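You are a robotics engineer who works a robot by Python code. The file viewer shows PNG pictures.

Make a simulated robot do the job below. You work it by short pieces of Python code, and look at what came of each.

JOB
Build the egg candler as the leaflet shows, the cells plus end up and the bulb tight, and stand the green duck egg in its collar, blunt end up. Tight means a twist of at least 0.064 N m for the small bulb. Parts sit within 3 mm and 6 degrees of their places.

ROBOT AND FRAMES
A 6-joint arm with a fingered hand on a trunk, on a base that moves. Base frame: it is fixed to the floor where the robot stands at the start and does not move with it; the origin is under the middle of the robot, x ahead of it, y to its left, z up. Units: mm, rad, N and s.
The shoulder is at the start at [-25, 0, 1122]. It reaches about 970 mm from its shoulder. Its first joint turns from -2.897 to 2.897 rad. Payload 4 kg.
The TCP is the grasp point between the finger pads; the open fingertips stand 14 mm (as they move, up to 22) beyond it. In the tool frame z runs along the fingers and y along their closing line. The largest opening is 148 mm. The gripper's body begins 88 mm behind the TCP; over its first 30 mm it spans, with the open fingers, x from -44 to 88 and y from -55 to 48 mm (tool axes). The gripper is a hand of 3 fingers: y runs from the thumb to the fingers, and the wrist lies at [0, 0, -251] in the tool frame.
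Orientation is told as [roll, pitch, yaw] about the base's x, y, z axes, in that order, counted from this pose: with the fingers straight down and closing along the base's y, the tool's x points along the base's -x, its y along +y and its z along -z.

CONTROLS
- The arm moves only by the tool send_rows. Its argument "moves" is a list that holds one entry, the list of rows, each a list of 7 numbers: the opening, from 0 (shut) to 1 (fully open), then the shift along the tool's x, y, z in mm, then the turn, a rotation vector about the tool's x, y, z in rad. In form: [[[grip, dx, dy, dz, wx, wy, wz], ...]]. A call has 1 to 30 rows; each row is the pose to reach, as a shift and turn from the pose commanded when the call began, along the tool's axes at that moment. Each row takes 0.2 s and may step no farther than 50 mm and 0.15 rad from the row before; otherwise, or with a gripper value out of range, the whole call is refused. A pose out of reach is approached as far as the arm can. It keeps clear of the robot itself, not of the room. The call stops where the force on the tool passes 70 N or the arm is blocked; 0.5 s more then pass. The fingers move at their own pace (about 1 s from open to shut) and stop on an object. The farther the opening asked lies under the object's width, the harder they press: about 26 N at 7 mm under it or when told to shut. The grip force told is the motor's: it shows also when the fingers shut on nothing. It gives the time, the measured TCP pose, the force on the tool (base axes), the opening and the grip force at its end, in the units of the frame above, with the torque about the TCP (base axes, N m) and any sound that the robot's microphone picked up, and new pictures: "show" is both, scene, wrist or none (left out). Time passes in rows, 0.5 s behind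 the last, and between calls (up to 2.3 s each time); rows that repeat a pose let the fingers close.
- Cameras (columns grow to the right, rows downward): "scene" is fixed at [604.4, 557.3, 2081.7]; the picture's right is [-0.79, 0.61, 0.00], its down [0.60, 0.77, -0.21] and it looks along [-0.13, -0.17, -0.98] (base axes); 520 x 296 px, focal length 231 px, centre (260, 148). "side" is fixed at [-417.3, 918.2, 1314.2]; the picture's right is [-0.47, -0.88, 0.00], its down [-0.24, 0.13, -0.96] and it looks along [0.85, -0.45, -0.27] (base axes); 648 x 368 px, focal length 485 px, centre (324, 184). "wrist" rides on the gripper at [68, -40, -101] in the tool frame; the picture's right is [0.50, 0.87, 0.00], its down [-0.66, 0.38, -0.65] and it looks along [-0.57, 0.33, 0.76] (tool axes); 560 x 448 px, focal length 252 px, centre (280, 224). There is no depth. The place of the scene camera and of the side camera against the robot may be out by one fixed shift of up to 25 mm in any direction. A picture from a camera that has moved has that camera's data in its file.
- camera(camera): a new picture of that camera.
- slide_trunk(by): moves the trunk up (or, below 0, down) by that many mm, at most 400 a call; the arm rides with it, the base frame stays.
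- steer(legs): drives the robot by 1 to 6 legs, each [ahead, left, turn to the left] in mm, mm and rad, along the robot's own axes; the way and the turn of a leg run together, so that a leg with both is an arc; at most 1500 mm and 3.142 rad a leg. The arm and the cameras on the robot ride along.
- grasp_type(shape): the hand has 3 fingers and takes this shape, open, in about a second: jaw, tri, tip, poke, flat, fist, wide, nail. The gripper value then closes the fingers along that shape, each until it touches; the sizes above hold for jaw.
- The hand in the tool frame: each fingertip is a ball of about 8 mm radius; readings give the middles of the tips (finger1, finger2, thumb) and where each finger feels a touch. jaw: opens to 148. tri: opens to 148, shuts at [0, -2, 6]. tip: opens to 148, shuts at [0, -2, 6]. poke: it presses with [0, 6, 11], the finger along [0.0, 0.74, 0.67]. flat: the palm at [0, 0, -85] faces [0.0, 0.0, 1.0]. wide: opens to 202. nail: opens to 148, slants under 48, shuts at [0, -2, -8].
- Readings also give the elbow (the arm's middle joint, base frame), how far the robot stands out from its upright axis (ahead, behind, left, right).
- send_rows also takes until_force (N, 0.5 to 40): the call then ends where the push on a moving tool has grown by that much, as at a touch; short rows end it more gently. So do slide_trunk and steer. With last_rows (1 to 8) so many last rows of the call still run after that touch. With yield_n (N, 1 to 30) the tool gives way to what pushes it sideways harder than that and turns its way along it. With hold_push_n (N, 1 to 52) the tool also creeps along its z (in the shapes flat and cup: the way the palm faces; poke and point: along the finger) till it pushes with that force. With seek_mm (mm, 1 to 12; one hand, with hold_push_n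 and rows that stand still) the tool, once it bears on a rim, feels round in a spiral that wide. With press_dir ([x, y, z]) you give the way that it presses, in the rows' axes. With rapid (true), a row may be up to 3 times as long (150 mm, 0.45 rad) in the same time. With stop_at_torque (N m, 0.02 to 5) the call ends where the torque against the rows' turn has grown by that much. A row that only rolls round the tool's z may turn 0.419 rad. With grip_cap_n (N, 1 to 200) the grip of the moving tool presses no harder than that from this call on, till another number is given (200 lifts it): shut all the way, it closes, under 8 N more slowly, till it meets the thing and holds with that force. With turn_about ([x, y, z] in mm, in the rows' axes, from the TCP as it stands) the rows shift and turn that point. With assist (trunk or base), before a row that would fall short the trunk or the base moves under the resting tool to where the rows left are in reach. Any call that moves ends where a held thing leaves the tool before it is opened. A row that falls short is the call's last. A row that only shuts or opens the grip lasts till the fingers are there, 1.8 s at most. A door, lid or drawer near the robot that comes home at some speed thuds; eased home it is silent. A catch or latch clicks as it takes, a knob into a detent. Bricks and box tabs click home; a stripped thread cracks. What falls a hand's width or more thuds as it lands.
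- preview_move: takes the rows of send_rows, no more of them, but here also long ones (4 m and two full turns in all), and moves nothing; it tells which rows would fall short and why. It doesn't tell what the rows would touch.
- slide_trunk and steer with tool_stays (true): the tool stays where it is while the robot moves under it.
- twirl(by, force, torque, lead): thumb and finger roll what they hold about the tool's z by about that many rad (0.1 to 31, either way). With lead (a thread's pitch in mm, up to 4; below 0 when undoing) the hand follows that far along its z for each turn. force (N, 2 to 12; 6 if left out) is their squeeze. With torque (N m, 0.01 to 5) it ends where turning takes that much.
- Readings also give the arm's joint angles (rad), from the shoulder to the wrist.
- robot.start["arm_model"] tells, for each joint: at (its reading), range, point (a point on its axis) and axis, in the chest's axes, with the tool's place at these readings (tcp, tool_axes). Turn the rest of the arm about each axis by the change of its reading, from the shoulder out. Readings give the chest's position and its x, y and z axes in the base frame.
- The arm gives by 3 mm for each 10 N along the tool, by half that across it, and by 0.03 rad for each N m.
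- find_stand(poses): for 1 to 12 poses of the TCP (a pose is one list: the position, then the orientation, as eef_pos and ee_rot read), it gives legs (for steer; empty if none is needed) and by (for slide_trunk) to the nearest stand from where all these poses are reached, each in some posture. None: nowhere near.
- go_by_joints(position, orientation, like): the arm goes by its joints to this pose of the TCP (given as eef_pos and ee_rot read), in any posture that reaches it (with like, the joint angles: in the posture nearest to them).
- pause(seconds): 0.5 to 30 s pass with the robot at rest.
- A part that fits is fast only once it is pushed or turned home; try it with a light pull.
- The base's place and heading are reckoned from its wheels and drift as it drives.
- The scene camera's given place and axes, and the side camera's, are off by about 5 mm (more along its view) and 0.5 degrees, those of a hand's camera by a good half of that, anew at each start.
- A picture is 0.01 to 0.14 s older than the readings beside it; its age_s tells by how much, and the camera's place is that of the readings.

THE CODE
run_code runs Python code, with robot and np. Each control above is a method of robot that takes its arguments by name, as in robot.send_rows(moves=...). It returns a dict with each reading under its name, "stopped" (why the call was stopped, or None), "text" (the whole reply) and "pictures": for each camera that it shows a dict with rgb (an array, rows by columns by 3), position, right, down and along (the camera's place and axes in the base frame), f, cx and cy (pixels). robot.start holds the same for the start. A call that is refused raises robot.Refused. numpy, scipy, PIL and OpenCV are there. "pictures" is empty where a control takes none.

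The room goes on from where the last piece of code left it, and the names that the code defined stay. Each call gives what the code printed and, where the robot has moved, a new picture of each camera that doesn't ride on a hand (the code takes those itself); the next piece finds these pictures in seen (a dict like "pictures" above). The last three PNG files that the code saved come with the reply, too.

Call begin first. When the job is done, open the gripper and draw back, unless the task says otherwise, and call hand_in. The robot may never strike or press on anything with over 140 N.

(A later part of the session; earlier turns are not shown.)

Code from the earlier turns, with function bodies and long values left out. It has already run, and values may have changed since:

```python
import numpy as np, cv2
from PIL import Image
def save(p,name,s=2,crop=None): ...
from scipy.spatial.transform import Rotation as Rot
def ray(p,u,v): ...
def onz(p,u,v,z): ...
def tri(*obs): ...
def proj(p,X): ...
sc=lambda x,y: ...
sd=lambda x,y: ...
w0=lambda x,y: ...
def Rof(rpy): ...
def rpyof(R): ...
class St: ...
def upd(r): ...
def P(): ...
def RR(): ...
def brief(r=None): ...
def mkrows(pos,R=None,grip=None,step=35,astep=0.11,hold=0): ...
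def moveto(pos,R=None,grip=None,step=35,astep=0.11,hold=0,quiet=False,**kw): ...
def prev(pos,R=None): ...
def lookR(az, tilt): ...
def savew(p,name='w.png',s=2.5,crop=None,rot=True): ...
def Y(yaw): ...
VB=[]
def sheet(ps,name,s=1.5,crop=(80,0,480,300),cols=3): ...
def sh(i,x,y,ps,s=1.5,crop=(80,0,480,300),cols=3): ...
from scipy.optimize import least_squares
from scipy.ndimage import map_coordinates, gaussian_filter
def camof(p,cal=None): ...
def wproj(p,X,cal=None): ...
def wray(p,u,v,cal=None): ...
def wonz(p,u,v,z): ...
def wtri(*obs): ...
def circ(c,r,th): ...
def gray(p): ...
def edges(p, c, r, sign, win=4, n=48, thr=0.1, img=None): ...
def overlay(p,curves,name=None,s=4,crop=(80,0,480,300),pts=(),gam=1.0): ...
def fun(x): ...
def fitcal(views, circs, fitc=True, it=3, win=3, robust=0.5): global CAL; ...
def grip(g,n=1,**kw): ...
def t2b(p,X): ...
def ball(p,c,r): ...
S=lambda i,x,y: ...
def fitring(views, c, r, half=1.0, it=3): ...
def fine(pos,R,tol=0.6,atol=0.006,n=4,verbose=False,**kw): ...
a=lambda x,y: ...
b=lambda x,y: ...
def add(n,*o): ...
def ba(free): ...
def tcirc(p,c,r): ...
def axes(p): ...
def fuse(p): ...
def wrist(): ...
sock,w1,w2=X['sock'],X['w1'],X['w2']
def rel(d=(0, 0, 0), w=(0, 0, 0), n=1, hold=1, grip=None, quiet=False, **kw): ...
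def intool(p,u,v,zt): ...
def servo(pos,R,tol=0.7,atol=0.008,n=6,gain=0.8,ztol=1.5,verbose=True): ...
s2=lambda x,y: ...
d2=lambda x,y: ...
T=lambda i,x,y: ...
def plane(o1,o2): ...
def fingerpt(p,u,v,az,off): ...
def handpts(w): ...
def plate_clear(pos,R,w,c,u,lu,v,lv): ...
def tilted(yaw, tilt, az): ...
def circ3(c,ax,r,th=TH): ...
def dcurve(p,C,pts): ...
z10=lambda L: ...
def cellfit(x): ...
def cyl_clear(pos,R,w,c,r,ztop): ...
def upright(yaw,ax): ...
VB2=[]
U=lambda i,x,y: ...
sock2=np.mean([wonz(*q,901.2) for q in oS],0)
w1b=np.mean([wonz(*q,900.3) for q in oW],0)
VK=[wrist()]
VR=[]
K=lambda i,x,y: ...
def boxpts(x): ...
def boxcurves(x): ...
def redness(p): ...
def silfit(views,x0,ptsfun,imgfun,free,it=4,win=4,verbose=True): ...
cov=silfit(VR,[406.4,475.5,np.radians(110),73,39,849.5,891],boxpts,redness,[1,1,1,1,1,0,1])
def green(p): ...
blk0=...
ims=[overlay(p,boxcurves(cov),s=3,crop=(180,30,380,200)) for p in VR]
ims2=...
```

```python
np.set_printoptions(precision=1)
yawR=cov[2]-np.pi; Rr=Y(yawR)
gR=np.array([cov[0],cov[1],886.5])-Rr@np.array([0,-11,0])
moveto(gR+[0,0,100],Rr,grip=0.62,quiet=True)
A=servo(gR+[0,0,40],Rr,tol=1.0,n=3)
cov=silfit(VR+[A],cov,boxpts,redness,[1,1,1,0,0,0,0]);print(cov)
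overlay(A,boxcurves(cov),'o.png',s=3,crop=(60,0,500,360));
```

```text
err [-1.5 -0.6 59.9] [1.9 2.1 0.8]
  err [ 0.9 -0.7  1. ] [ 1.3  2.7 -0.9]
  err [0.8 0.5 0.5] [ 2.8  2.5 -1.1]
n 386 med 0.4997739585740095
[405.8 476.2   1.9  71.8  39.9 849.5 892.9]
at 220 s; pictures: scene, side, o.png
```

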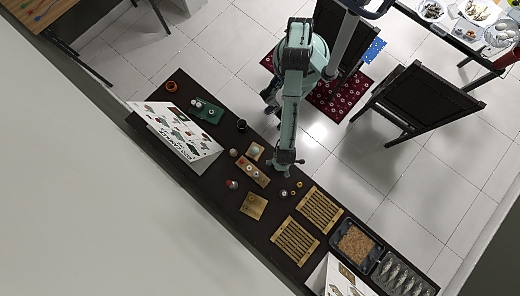

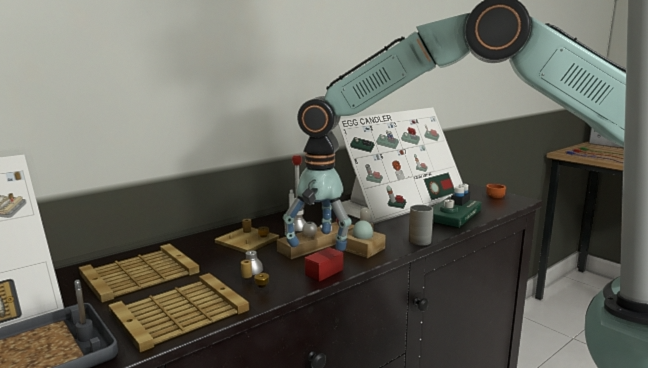

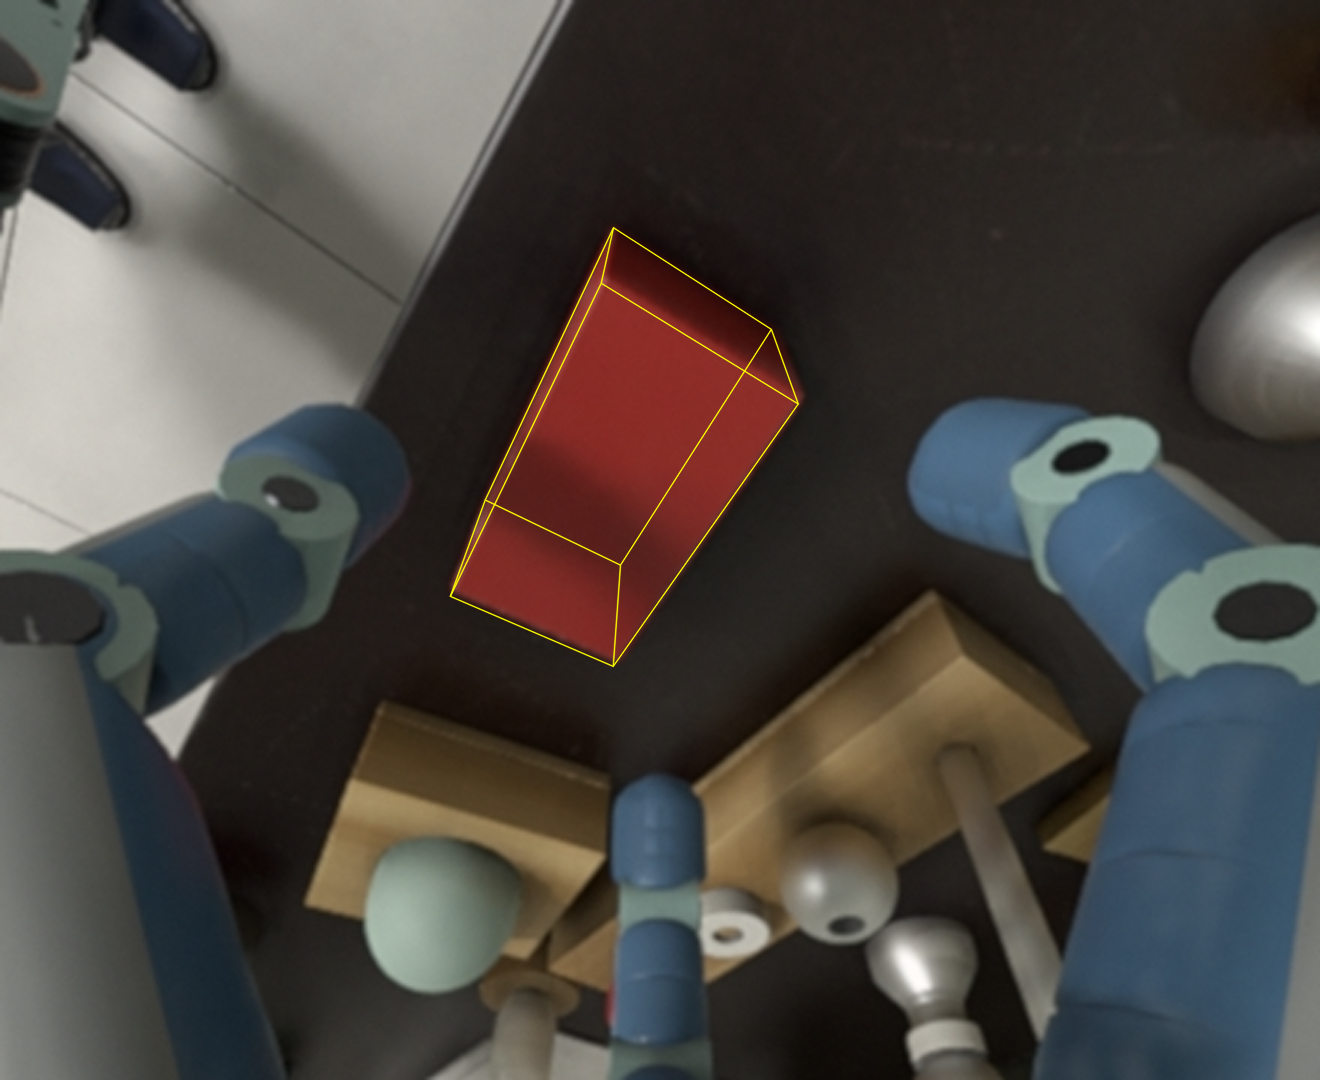

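```python
gR=np.array([cov[0],cov[1],886.5])-Rr@np.array([0,-10.5,0])
r=rel(gR-A['tcp'],n=8,hold=2,until_force=3)
for w in (72,64,58,53):
    r=grip(w/148,n=2,grip_cap_n=8); print(w,r['width'],r['gripper_force'],r['fingertips'],r.get('touch'))
A=wrist()
overlay(A,boxcurves(cov),'o.png',s=3,crop=(60,0,500,360));
```

```text
t 222.0 pos [416.5, 480.2, 884.7] rot [-0.003, 0.003, -1.227] F [0.1, 0.2, 0.2] M [0.05, 0.0, -0.04] w 91.5 gf 0.0 stopped None
   | mean force: [0.1, 0.25, 0.07]
   | joints allow a turn about the tool's z of: [2.443, -3.491]
72 71.7 0.1 [[38.5, 21.7, 6.3], [-37.9, 21.3, 5.9], [0.0, -43.4, 6.5]] None
64 62.6 0.0 [[33.8, 19.6, 5.5], [-34.1, 19.7, 5.9], [-0.5, -39.3, 6.1]] None
58 55.6 0.8 [[29.6, 15.9, 6.0], [-29.4, 18.8, 6.1], [0.1, -36.2, 5.7]] [[28.7, 10.2, 5.6], [-29.0, 11.2, 5.9], [0.2, -31.1, 5.9]]
53 52.8 2.9 [[24.5, 16.0, 5.7], [-24.7, 16.1, 4.7], [-0.4, -36.7, 6.0]] [[25.3, 10.9, 4.9], [-24.6, 10.5, 6.2], [0.2, -30.0, 6.5]]
at 227 s; pictures: scene, side, o.png
```

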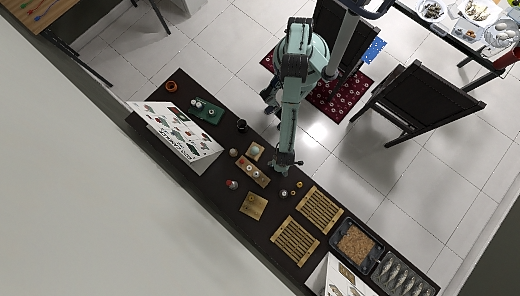

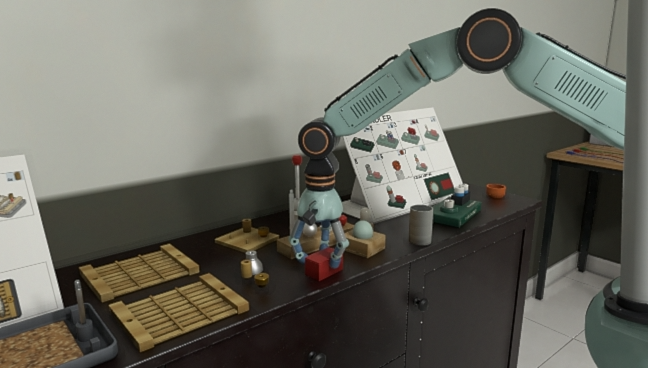

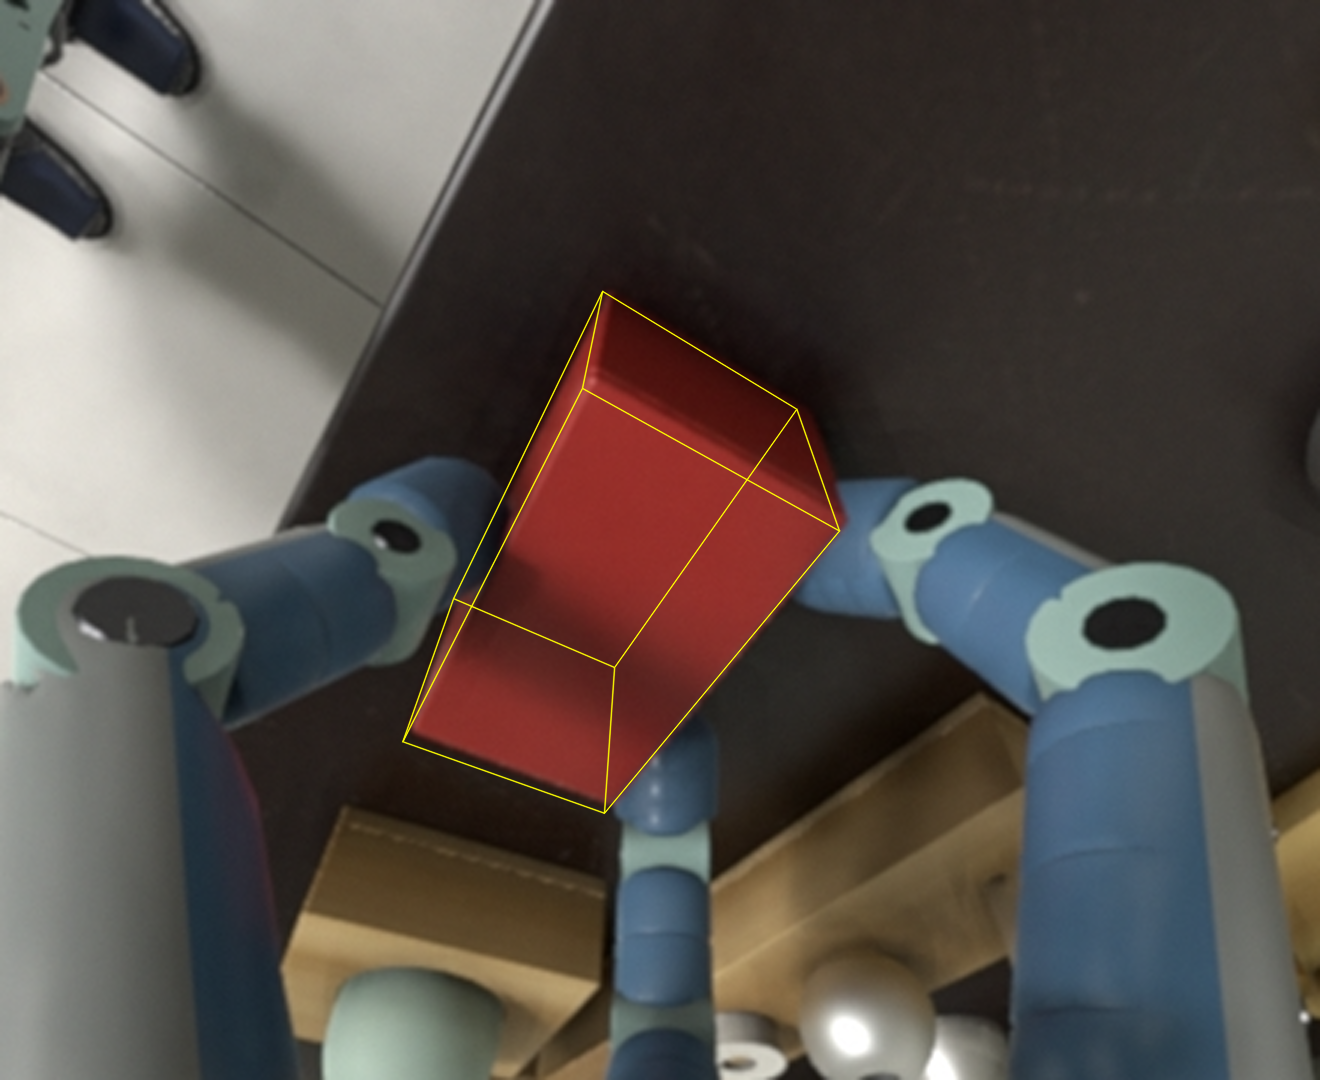

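```python
r=grip(47/148,n=3,grip_cap_n=14); print(r['width'],r['gripper_force'],r['fingertips'],r.get('touch'))
A0=wrist()
r=rel([0,0,30],n=4,hold=2)
r=rel([-5,0,90],n=4,hold=2)
A=wrist()
ims=[overlay(p,[],s=3.5,crop=(160,80,400,320)) for p in [A0,A]]
Image.fromarray(np.hstack(ims)).save('o.png')
```

```text
50.8 14.3 [[22.1, 14.5, 4.1], [-21.4, 13.6, 3.3], [0.0, -36.5, 6.3]] [[22.1, 10.3, 6.0], [-21.6, 9.2, 6.3], [0.0, -32.3, 6.4]]
t 229.7 pos [414.7, 480.4, 914.9] rot [-0.001, 0.003, -1.227] F [0.1, -0.7, 0.1] M [-0.02, 0.01, 0.01] w 49.8 gf 11.0 stopped None
   | mean force: [-0.19, -0.15, -0.49]
   | touch: [[18.8, 9.7, 5.4], [-17.5, 9.5, 6.3], [-0.3, -32.3, 5.4]]
   | joints allow a turn about the tool's z of: [2.443, -3.491]
t 231.3 pos [410.2, 481.1, 1005.1] rot [-0.001, 0.003, -1.227] F [0.1, 0.7, -0.3] M [0.03, -0.01, 0.02] w 49.8 gf 11.0 stopped None
   | mean force: [-0.19, -0.24, 0.03]
   | touch: [[19.2, 9.9, 4.9], [-19.0, 9.6, 7.1], [-0.9, -31.7, 6.4]]
   | joints allow a turn about the tool's z of: [2.443, -3.491]
at 231 s; pictures: scene, side, o.png
```

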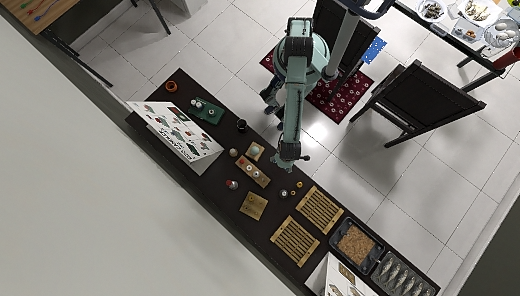

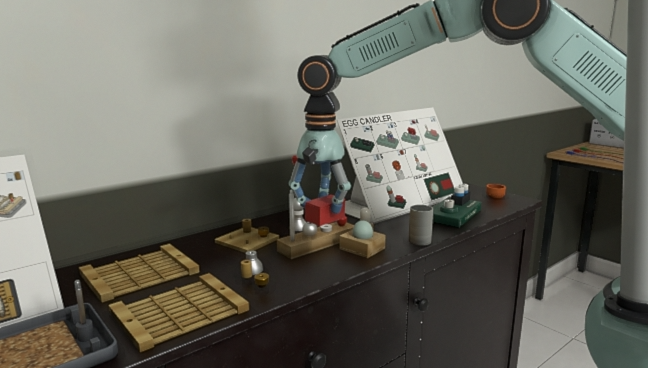

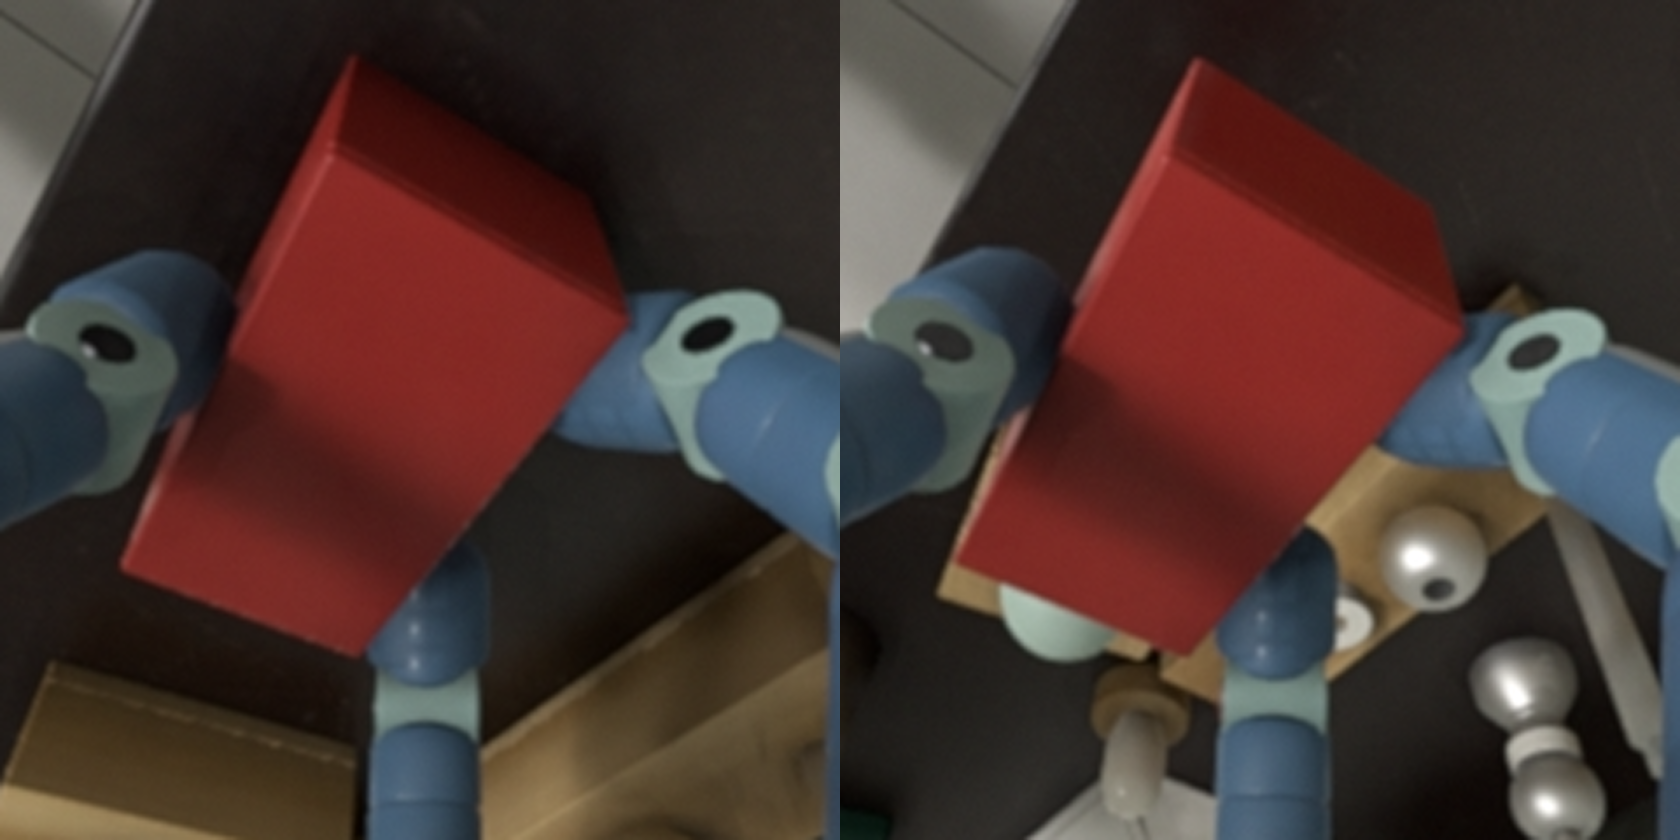

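```python
np.set_printoptions(precision=2)
c0=np.array([(160+x/3.5,80+y/3.5) for x,y in[(354,54),(590,195),(328,155),(631,323),(360,660),(119,568)]])
def assign(p,V,c): 
    q=wproj(p,V); return [int(np.argmin(np.linalg.norm(q-x,axis=1))) for x in c]
ids=assign(A0,boxpts(cov),c0);print(ids)
def f(y):
    x=np.r_[y[:5],849.5,y[5]]; return (wproj(A0,boxpts(x)[ids])-c0).ravel()
s=least_squares(f,np.r_[cov[:5],891],x_scale=[1,1,.02,1,1,1]);print(s.x,np.degrees(s.x[2]),s.fun)
cdim=np.array([s.x[3],s.x[4],s.x[5]-849.5])
th_blk=np.arctan2(*(sock2-w1b)[1::-1]);print(np.degrees(th_blk),np.degrees(np.arctan2(*(sock-w1)[1::-1])),np.degrees(np.arctan2(*(sock-w2)[1::-1])))
moveto([470,250,1040],Rr,step=30,quiet=True)
blk=blk0.copy(); blk[:2]=[578.0,-56.0]; blk[2]=np.radians(116.9)
Rp=Y(blk[2]-np.pi)
tp=np.array([blk[0],blk[1],0])-Rp@np.array([0,-11,0])
moveto(tp+[0,0,1030],Rp,step=30,quiet=True)
A=servo(tp+[0,0,985],Rp,tol=1.2,n=2); brief()
overlay(A,boxcurves(blk),'o.png',s=4.5,crop=(130,30,430,310),gam=0.7);
```

```text
[0, 3, 4, 7, 6, 5]
[405.84 476.36   1.91  72.98  41.35 889.6 ] 109.41204430457364 [-0.76 -0.28 -0.96  0.44  0.45 -0.47  0.73  0.45 -0.21 -0.89  0.41  0.79]
117.36078837948851 116.53459975230578 116.54145864104191
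  err [-0.84 -0.18 44.95] [ 1.82  1.32 -2.35]
  err [ 0.04 -0.29 -2.16] [-1.11  0.61 -2.59]
  err [-0.27 -1.61  0.18] [-0.74 -0.68 -3.66]
t 238.0 pos [587.1, -52.1, 985.1] rot [0.0, -0.001, -1.106] F [0.2, 0.1, -0.3] M [-0.02, -0.01, 0.01] w 50.3 gf 11.2 stopped None
   | mean force: [-0.29, -0.04, 0.11]
   | touch: [[19.2, 9.6, 4.1], [-19.5, 9.0, 7.1], [0.1, -32.0, 5.3]]
   | joints allow a turn about the tool's z of: [3.491, -2.269]
at 238 s; pictures: scene, side, o.png
```

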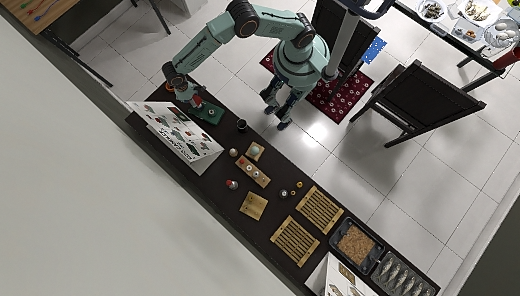

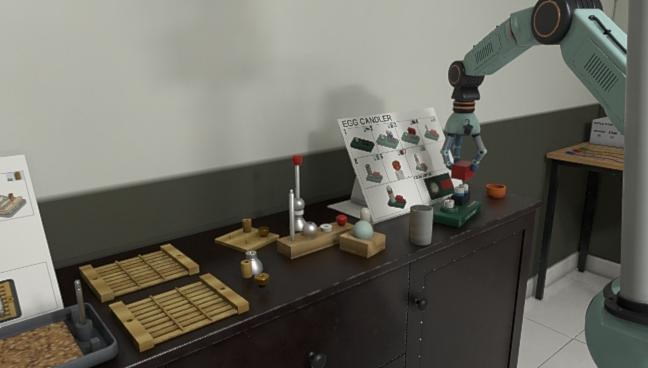

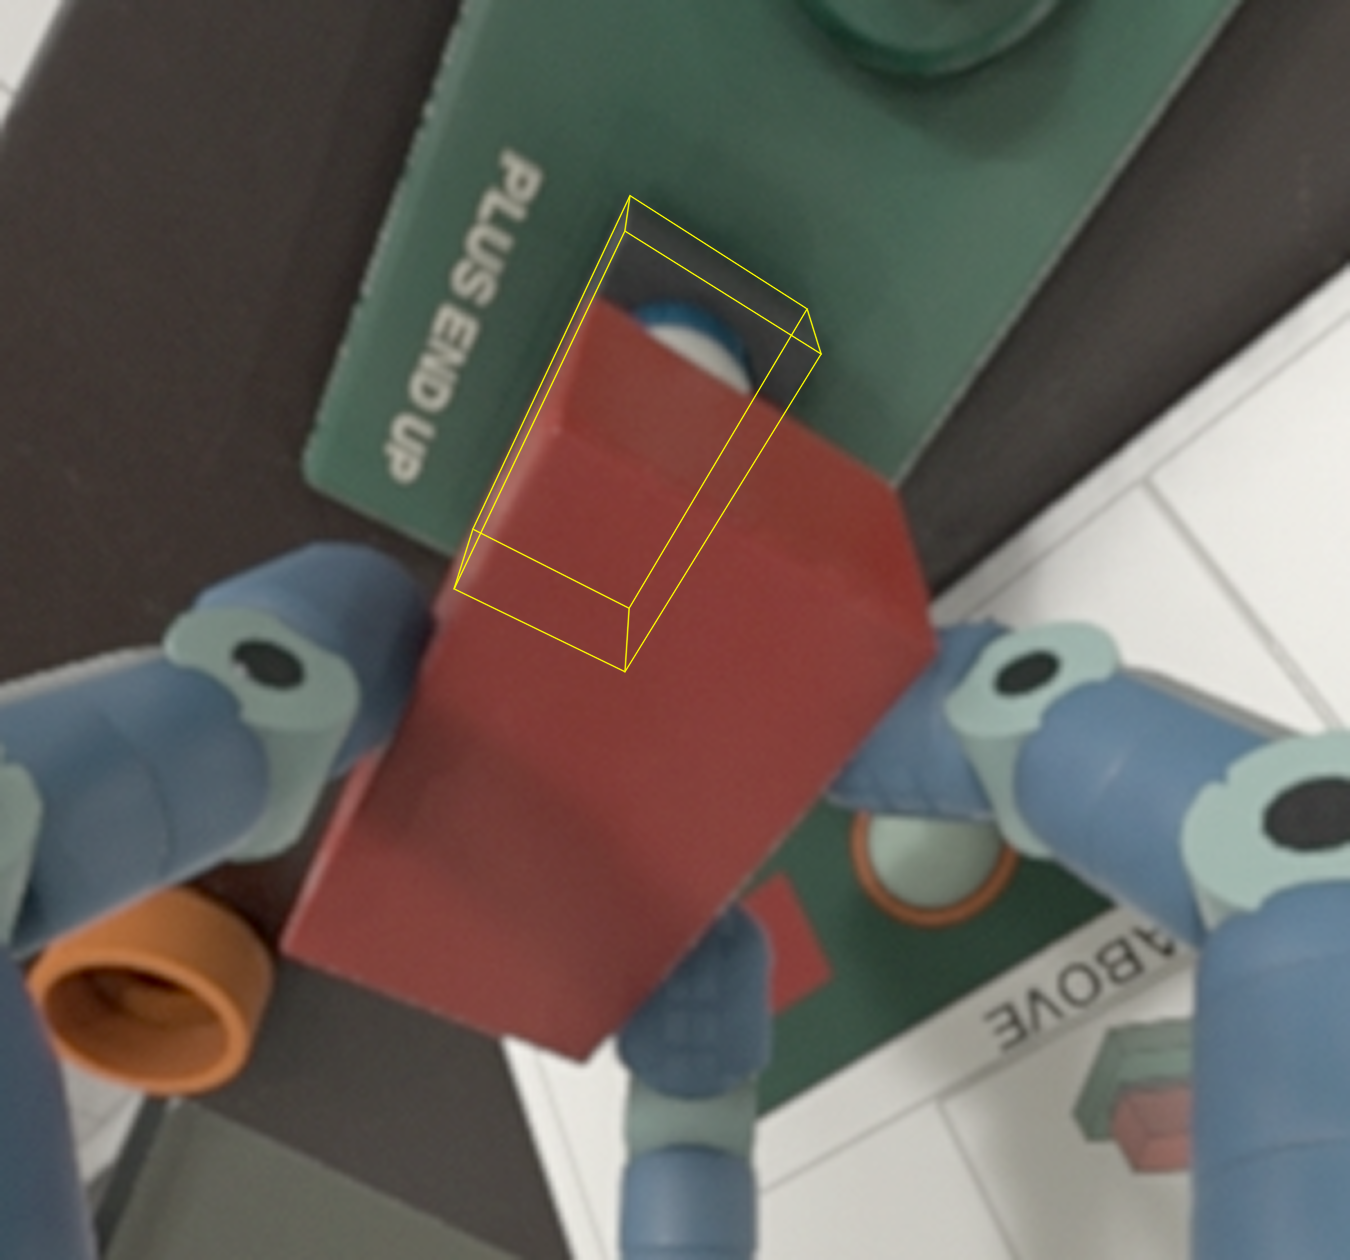

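```python
c1=np.array([(130+x/4.5,30+y/4.5) for x,y in[(599,295),(897,487),(560,428),(939,648),(586,1064),(280,945)]])
Vl=np.array([[sa*cdim[0]/2,sb*cdim[1]/2,z] for z in (cdim[2],0) for sa,sb in[(1,-1),(-1,-1),(-1,1),(1,1)]])
def covtool(y): return y[:3]+Vl@Rot.from_rotvec(y[3:]).as_matrix().T
y0=np.array([0,-11,-5,0,0,0.]); ids=assign(A,t2b(A,covtool(y0)),c1);print(ids)
s=least_squares(lambda y:(wproj(A,t2b(A,covtool(y))[ids])-c1).ravel(),y0,x_scale=[1,1,1,.02,.02,.02]);yc=s.x;print(yc[:3],np.degrees(yc[3:]),s.fun)
ids=assign(A0,t2b(A0,covtool(y0)),c0)
s=least_squares(lambda y:(wproj(A0,t2b(A0,covtool(y))[ids])-c0).ravel(),y0,x_scale=[1,1,1,.02,.02,.02]);print(s.x[:3],np.degrees(s.x[3:]))
def gb(p):
    a=p['rgb'].astype(float); return -gaussian_filter(a[...,1]-0.5*(a[...,0]+a[...,2]),0.8)
b2=silfit(VB2+VK,blk,boxpts,gb,[1,1,1,0,0,0,0],win=2.5);print(b2,np.degrees(b2[2]))
ims=[overlay(p,boxcurves(b2),s=3,crop=c,gam=0.6) for p,c in [(VB2[0],(130,50,330,220)),(VB2[1],(170,110,370,280)),(VB2[3],(270,40,470,210))]]
ims2=[overlay(p,boxcurves(b2),s=3,crop=c,gam=0.6) for p,c in [(VK[0],(170,70,370,240)),(VK[1],(180,60,380,230)),(VK[2],(190,60,390,230))]]
Image.fromarray(np.vstack([np.hstack(ims),np.hstack(ims2)])).save('o.png')
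```

```text
[0, 3, 4, 7, 6, 5]
[ -1.37 -11.47  -3.48] [-1.55  0.82  1.27] [-0.31  0.1  -0.73 -0.03 -0.3  -0.91  0.61  1.12 -0.24  0.06  0.93 -0.24]
[ -0.48 -11.09  -4.76] [-0.81  0.09 -0.02]
n 219 med 0.2673781964550967
[577.76 -55.59   2.04  64.99  34.38 875.5  900.3 ] 117.08980089185172
at 238 s; pictures: o.png
```

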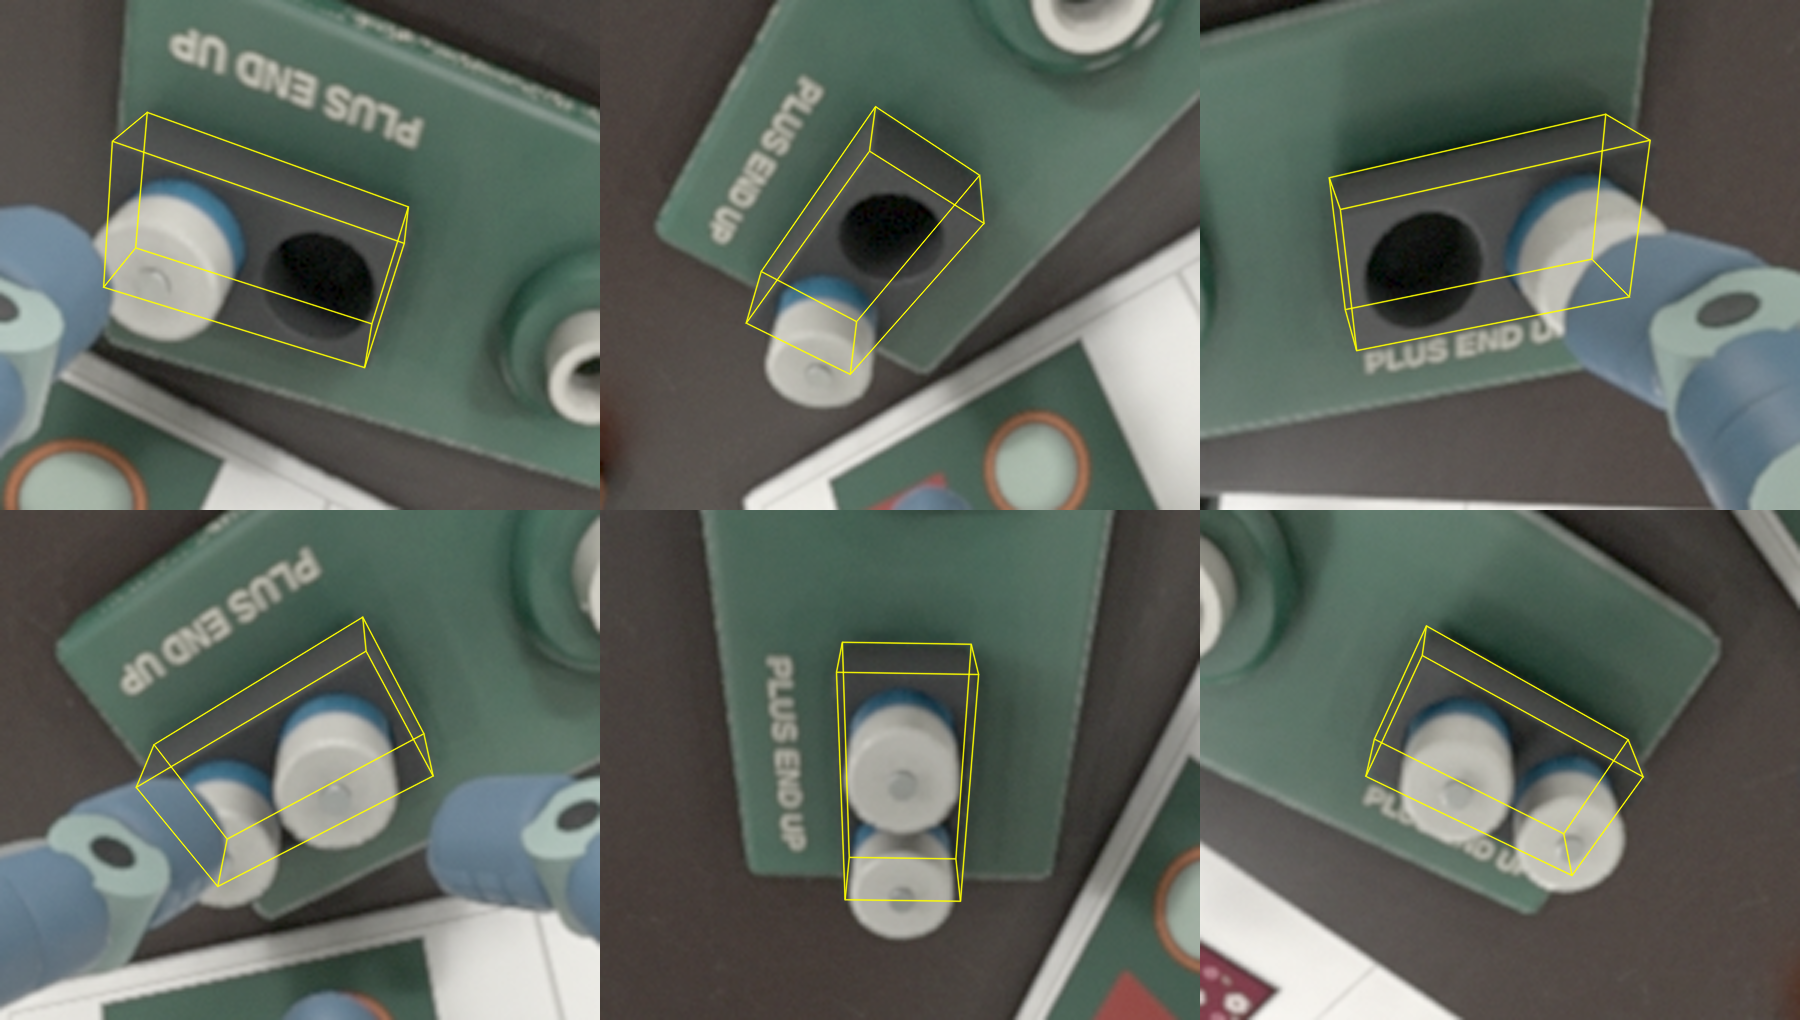

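```python
np.set_printoptions(precision=1)
blk=b2
Rc_=Rot.from_rotvec(np.radians([-1.0,0.6,1.2])).as_matrix()
Rp=Y(blk[2]-np.pi)@Rc_.T
botT=np.array(covtool(yc)[:4].mean(0));print(botT)
tp=np.array([blk[0],blk[1],900.3])-Rp@botT; print(tp)
A=servo(tp+[0,0,30],Rp,tol=1.0,n=3)
r=rel(tp+[0,0,3.5]-A['tcp'],n=8,hold=2,until_force=3)
A=servo(tp+[0,0,3.5],Rp,tol=0.7,n=3)
V=t2b(A,covtool(yc))
overlay(A,boxcurves(blk)+[V[[0,1,2,3,0]]],'o.png',s=4.5,crop=(130,30,430,310),gam=0.7);
```

```text
[ -0.8 -10.4  36.6]
[586.9 -49.3 936.7]
  err [ 0.6 -3.3 18.5] [ 16.5 -11.5 -27.9]
  err [ 1.   2.5 -0.6] [4.7 0.7 6.8]
  err [-0.7  0.   0.2] [-7.  -2.1 -2.4]
t 241.8 pos [588.1, -50.0, 941.3] rot [-0.019, -0.016, -1.079] F [0.5, -0.4, 0.5] M [0.03, -0.03, -0.01] w 50.3 gf 10.9 stopped None
   | mean force: [0.02, -0.07, -0.2]
   | touch: [[18.5, 9.8, 4.8], [-19.9, 8.8, 6.8], [0.1, -31.2, 5.9]]
   | joints allow a turn about the tool's z of: [3.491, -2.269]
  err [ 0.5 -1.2  1.1] [-6.1 -1.6 -2.3]
  err [-0.3 -0.4  0. ] [ 6.3 -0.4 -0.7]
at 243 s; pictures: scene, side, o.png
```

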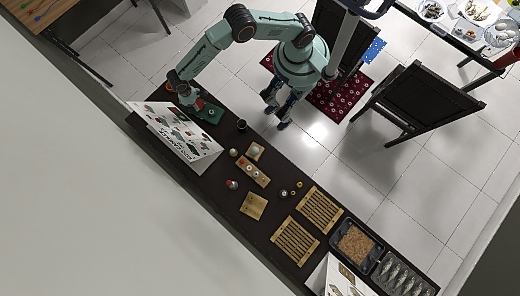

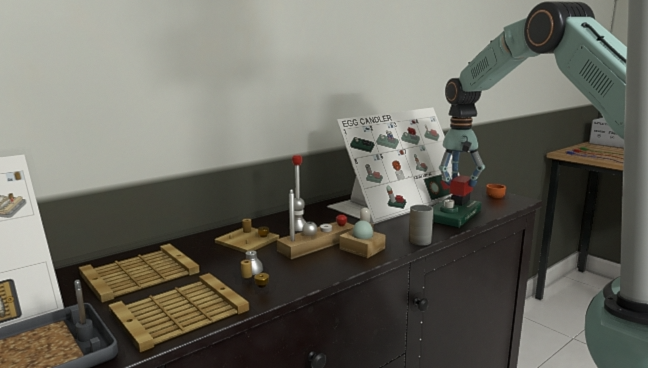

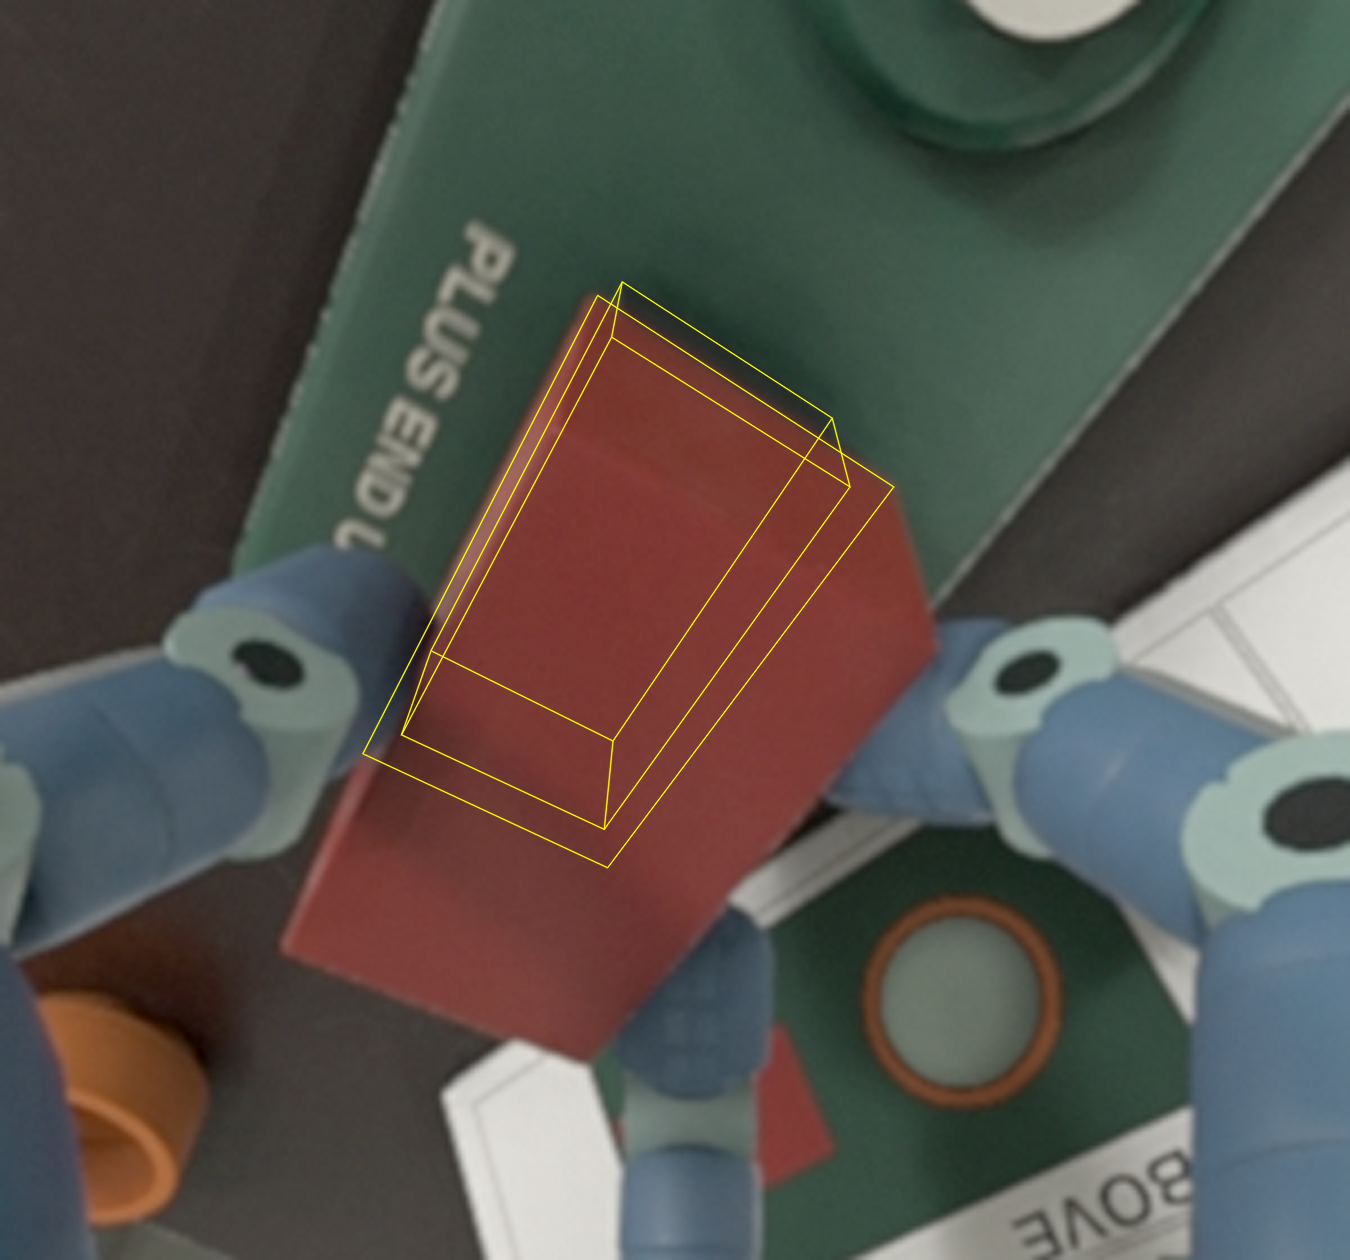

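```python
r=rel([0.2,0.2,-22],n=18,hold=2,until_force=3)
A=wrist();print(A['tcp'])
V=t2b(A,covtool(yc))
overlay(A,[V[[0,1,2,3,0]],V[[4,5,6,7,4]]],'o.png',s=4,crop=(130,30,430,310),gam=0.7);
save(robot.camera(camera='side')['pictures']['side'],'side.png',10,(410,150,510,240))
```

```text
t 246.1 pos [587.3, -48.9, 925.0] rot [-0.015, -0.009, -1.08] F [1.8, -0.1, 3.0] M [-0.07, 0.0, 0.03] w 50.9 gf 11.1 stopped stopped in row 15: the force on the tool changed by as much as was asked; the commanded pose now lies on the row's line, as far along as the tool got
   | touch: [[18.9, 9.6, 5.0], [-20.0, 8.5, 7.2], [0.3, -32.6, 6.3]]
   | joints allow a turn about the tool's z of: [3.491, -2.269]
   | heard: snap
   | stopped in row 15: the force on the tool changed by as much as was asked; the commanded pose now lies on the row's line, as far along as the tool got
[587.4 -49.7 924.4]
at 246 s; pictures: scene, side, o.png, side.png
```

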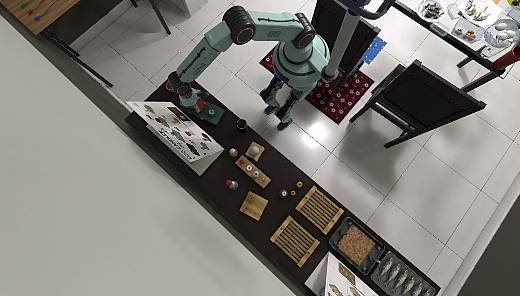

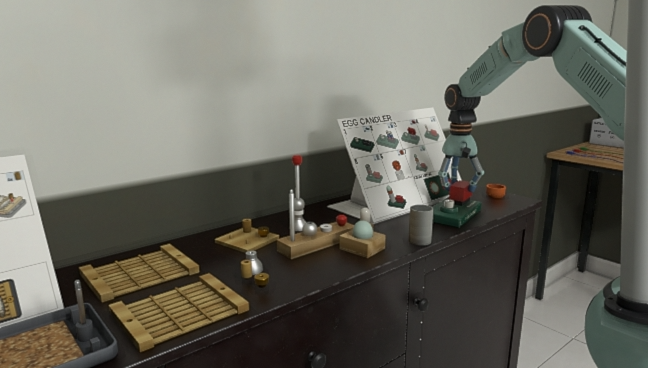

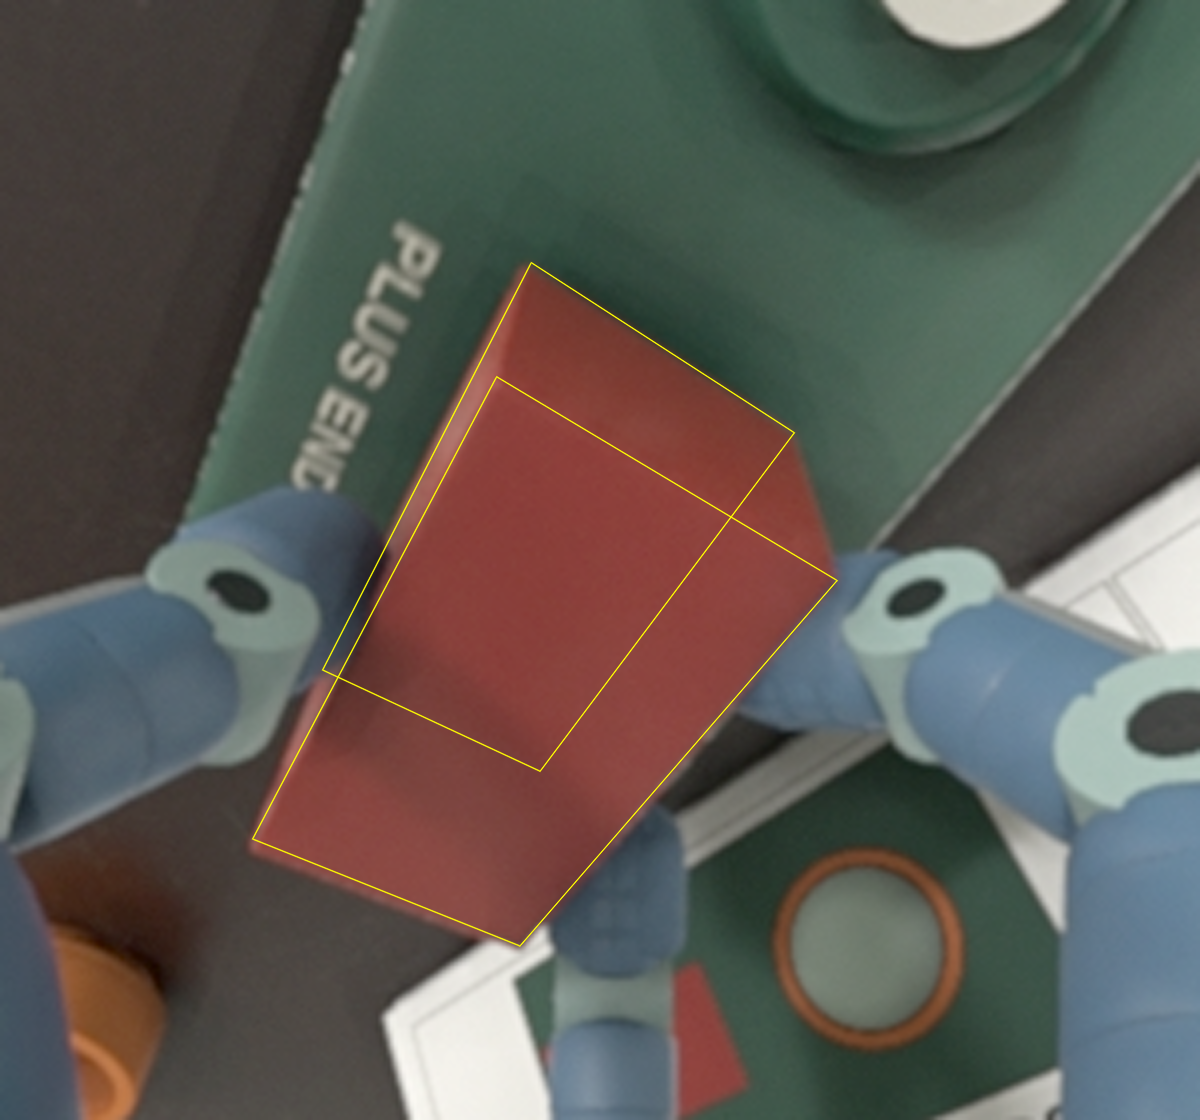

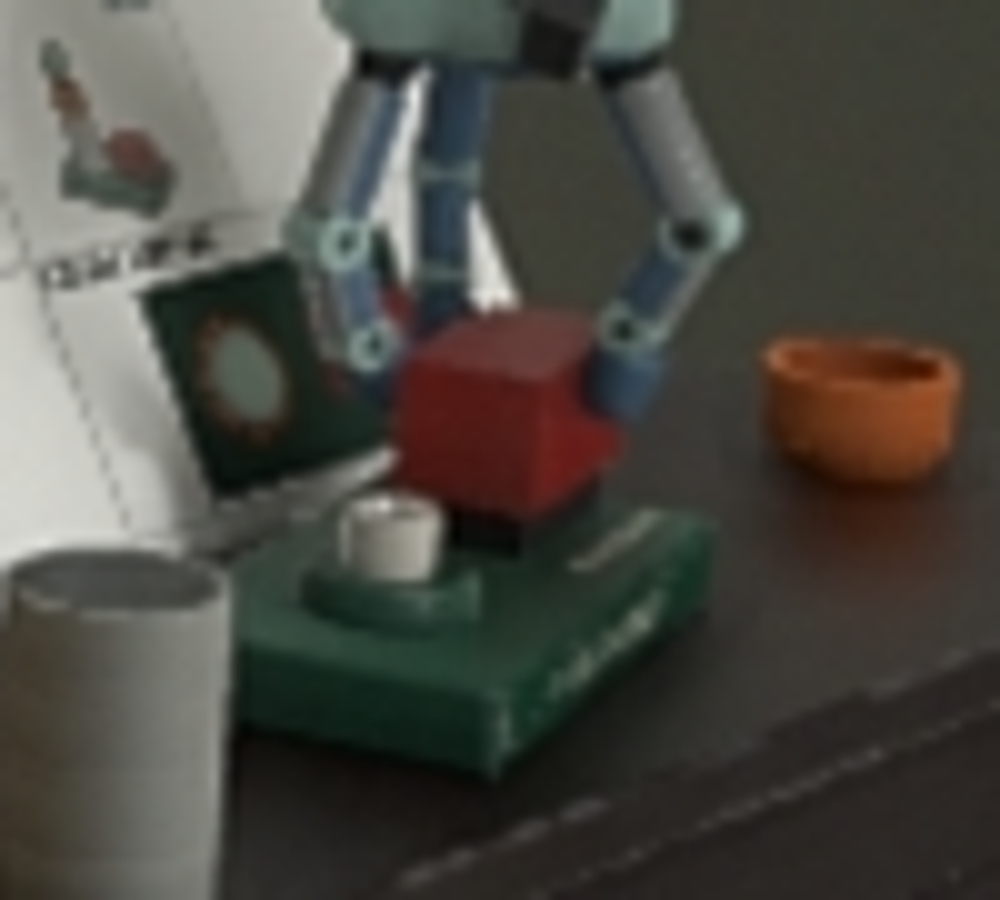

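```python
r=rel(n=7,hold=0,hold_push_n=7)
r=rel([0,0,5],n=8,hold=2,until_force=9)
print(wrist()['tcp'])
```

```text
t 247.8 pos [587.3, -49.1, 924.6] rot [-0.014, -0.009, -1.08] F [2.1, 2.2, 5.6] M [-0.07, 0.0, -0.03] w 50.9 gf 14.0 stopped None
   | mean force: [2.29, 1.39, 6.31]
   | touch: [[19.3, 10.8, 5.9], [-19.9, 8.6, 7.8], [-0.4, -32.2, 5.7]]
   | joints allow a turn about the tool's z of: [3.491, -2.269]
t 250.3 pos [587.3, -49.2, 925.3] rot [-0.014, -0.007, -1.079] F [2.2, 2.0, -2.4] M [0.03, -0.02, -0.04] w 50.5 gf 11.3 stopped None
   | mean force: [1.91, 2.48, -2.39]
   | touch: [[20.3, 9.9, 5.1], [-19.4, 9.4, 7.3], [0.0, -31.8, 5.8]]
   | joints allow a turn about the tool's z of: [3.491, -2.269]
[587.3 -49.7 924.8]
at 250 s; pictures: scene, side
```

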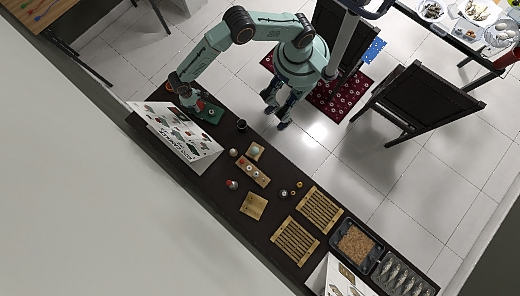

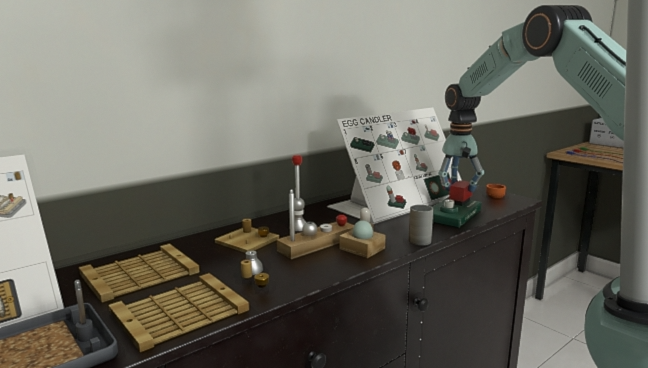

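```python
rel([-0.5,-0.5,-1.3],hold=1,quiet=True)
grip(0.55,n=2)
rel([0,0,70],n=4,hold=2)
VK2=[wrist()]
moveto([540,30,1000],Y(-1.1),grip=0.8,hold=2,quiet=True);VK2.append(wrist())
moveto([540,200,1020],Y(-1.1),quiet=True)
VL=[]
for yaw,pp in [(-2.3,[560,270,1000]),(-1.0,[560,270,990]),(0.5,[560,265,1000])]:
    moveto(pp,Y(yaw),hold=2,quiet=True); VL.append(wrist())
sheet(VK2+VL,'sheet.png')
```

```text
t 253.6 pos [585.3, -48.8, 995.8] rot [-0.014, -0.006, -1.081] F [-0.1, 0.0, 0.1] M [-0.02, 0.03, -0.01] w 81.2 gf 0.1 stopped None
   | mean force: [-0.02, -0.25, 0.76]
   | joints allow a turn about the tool's z of: [3.491, -2.269]
at 265 s; pictures: scene, side, sheet.png
```

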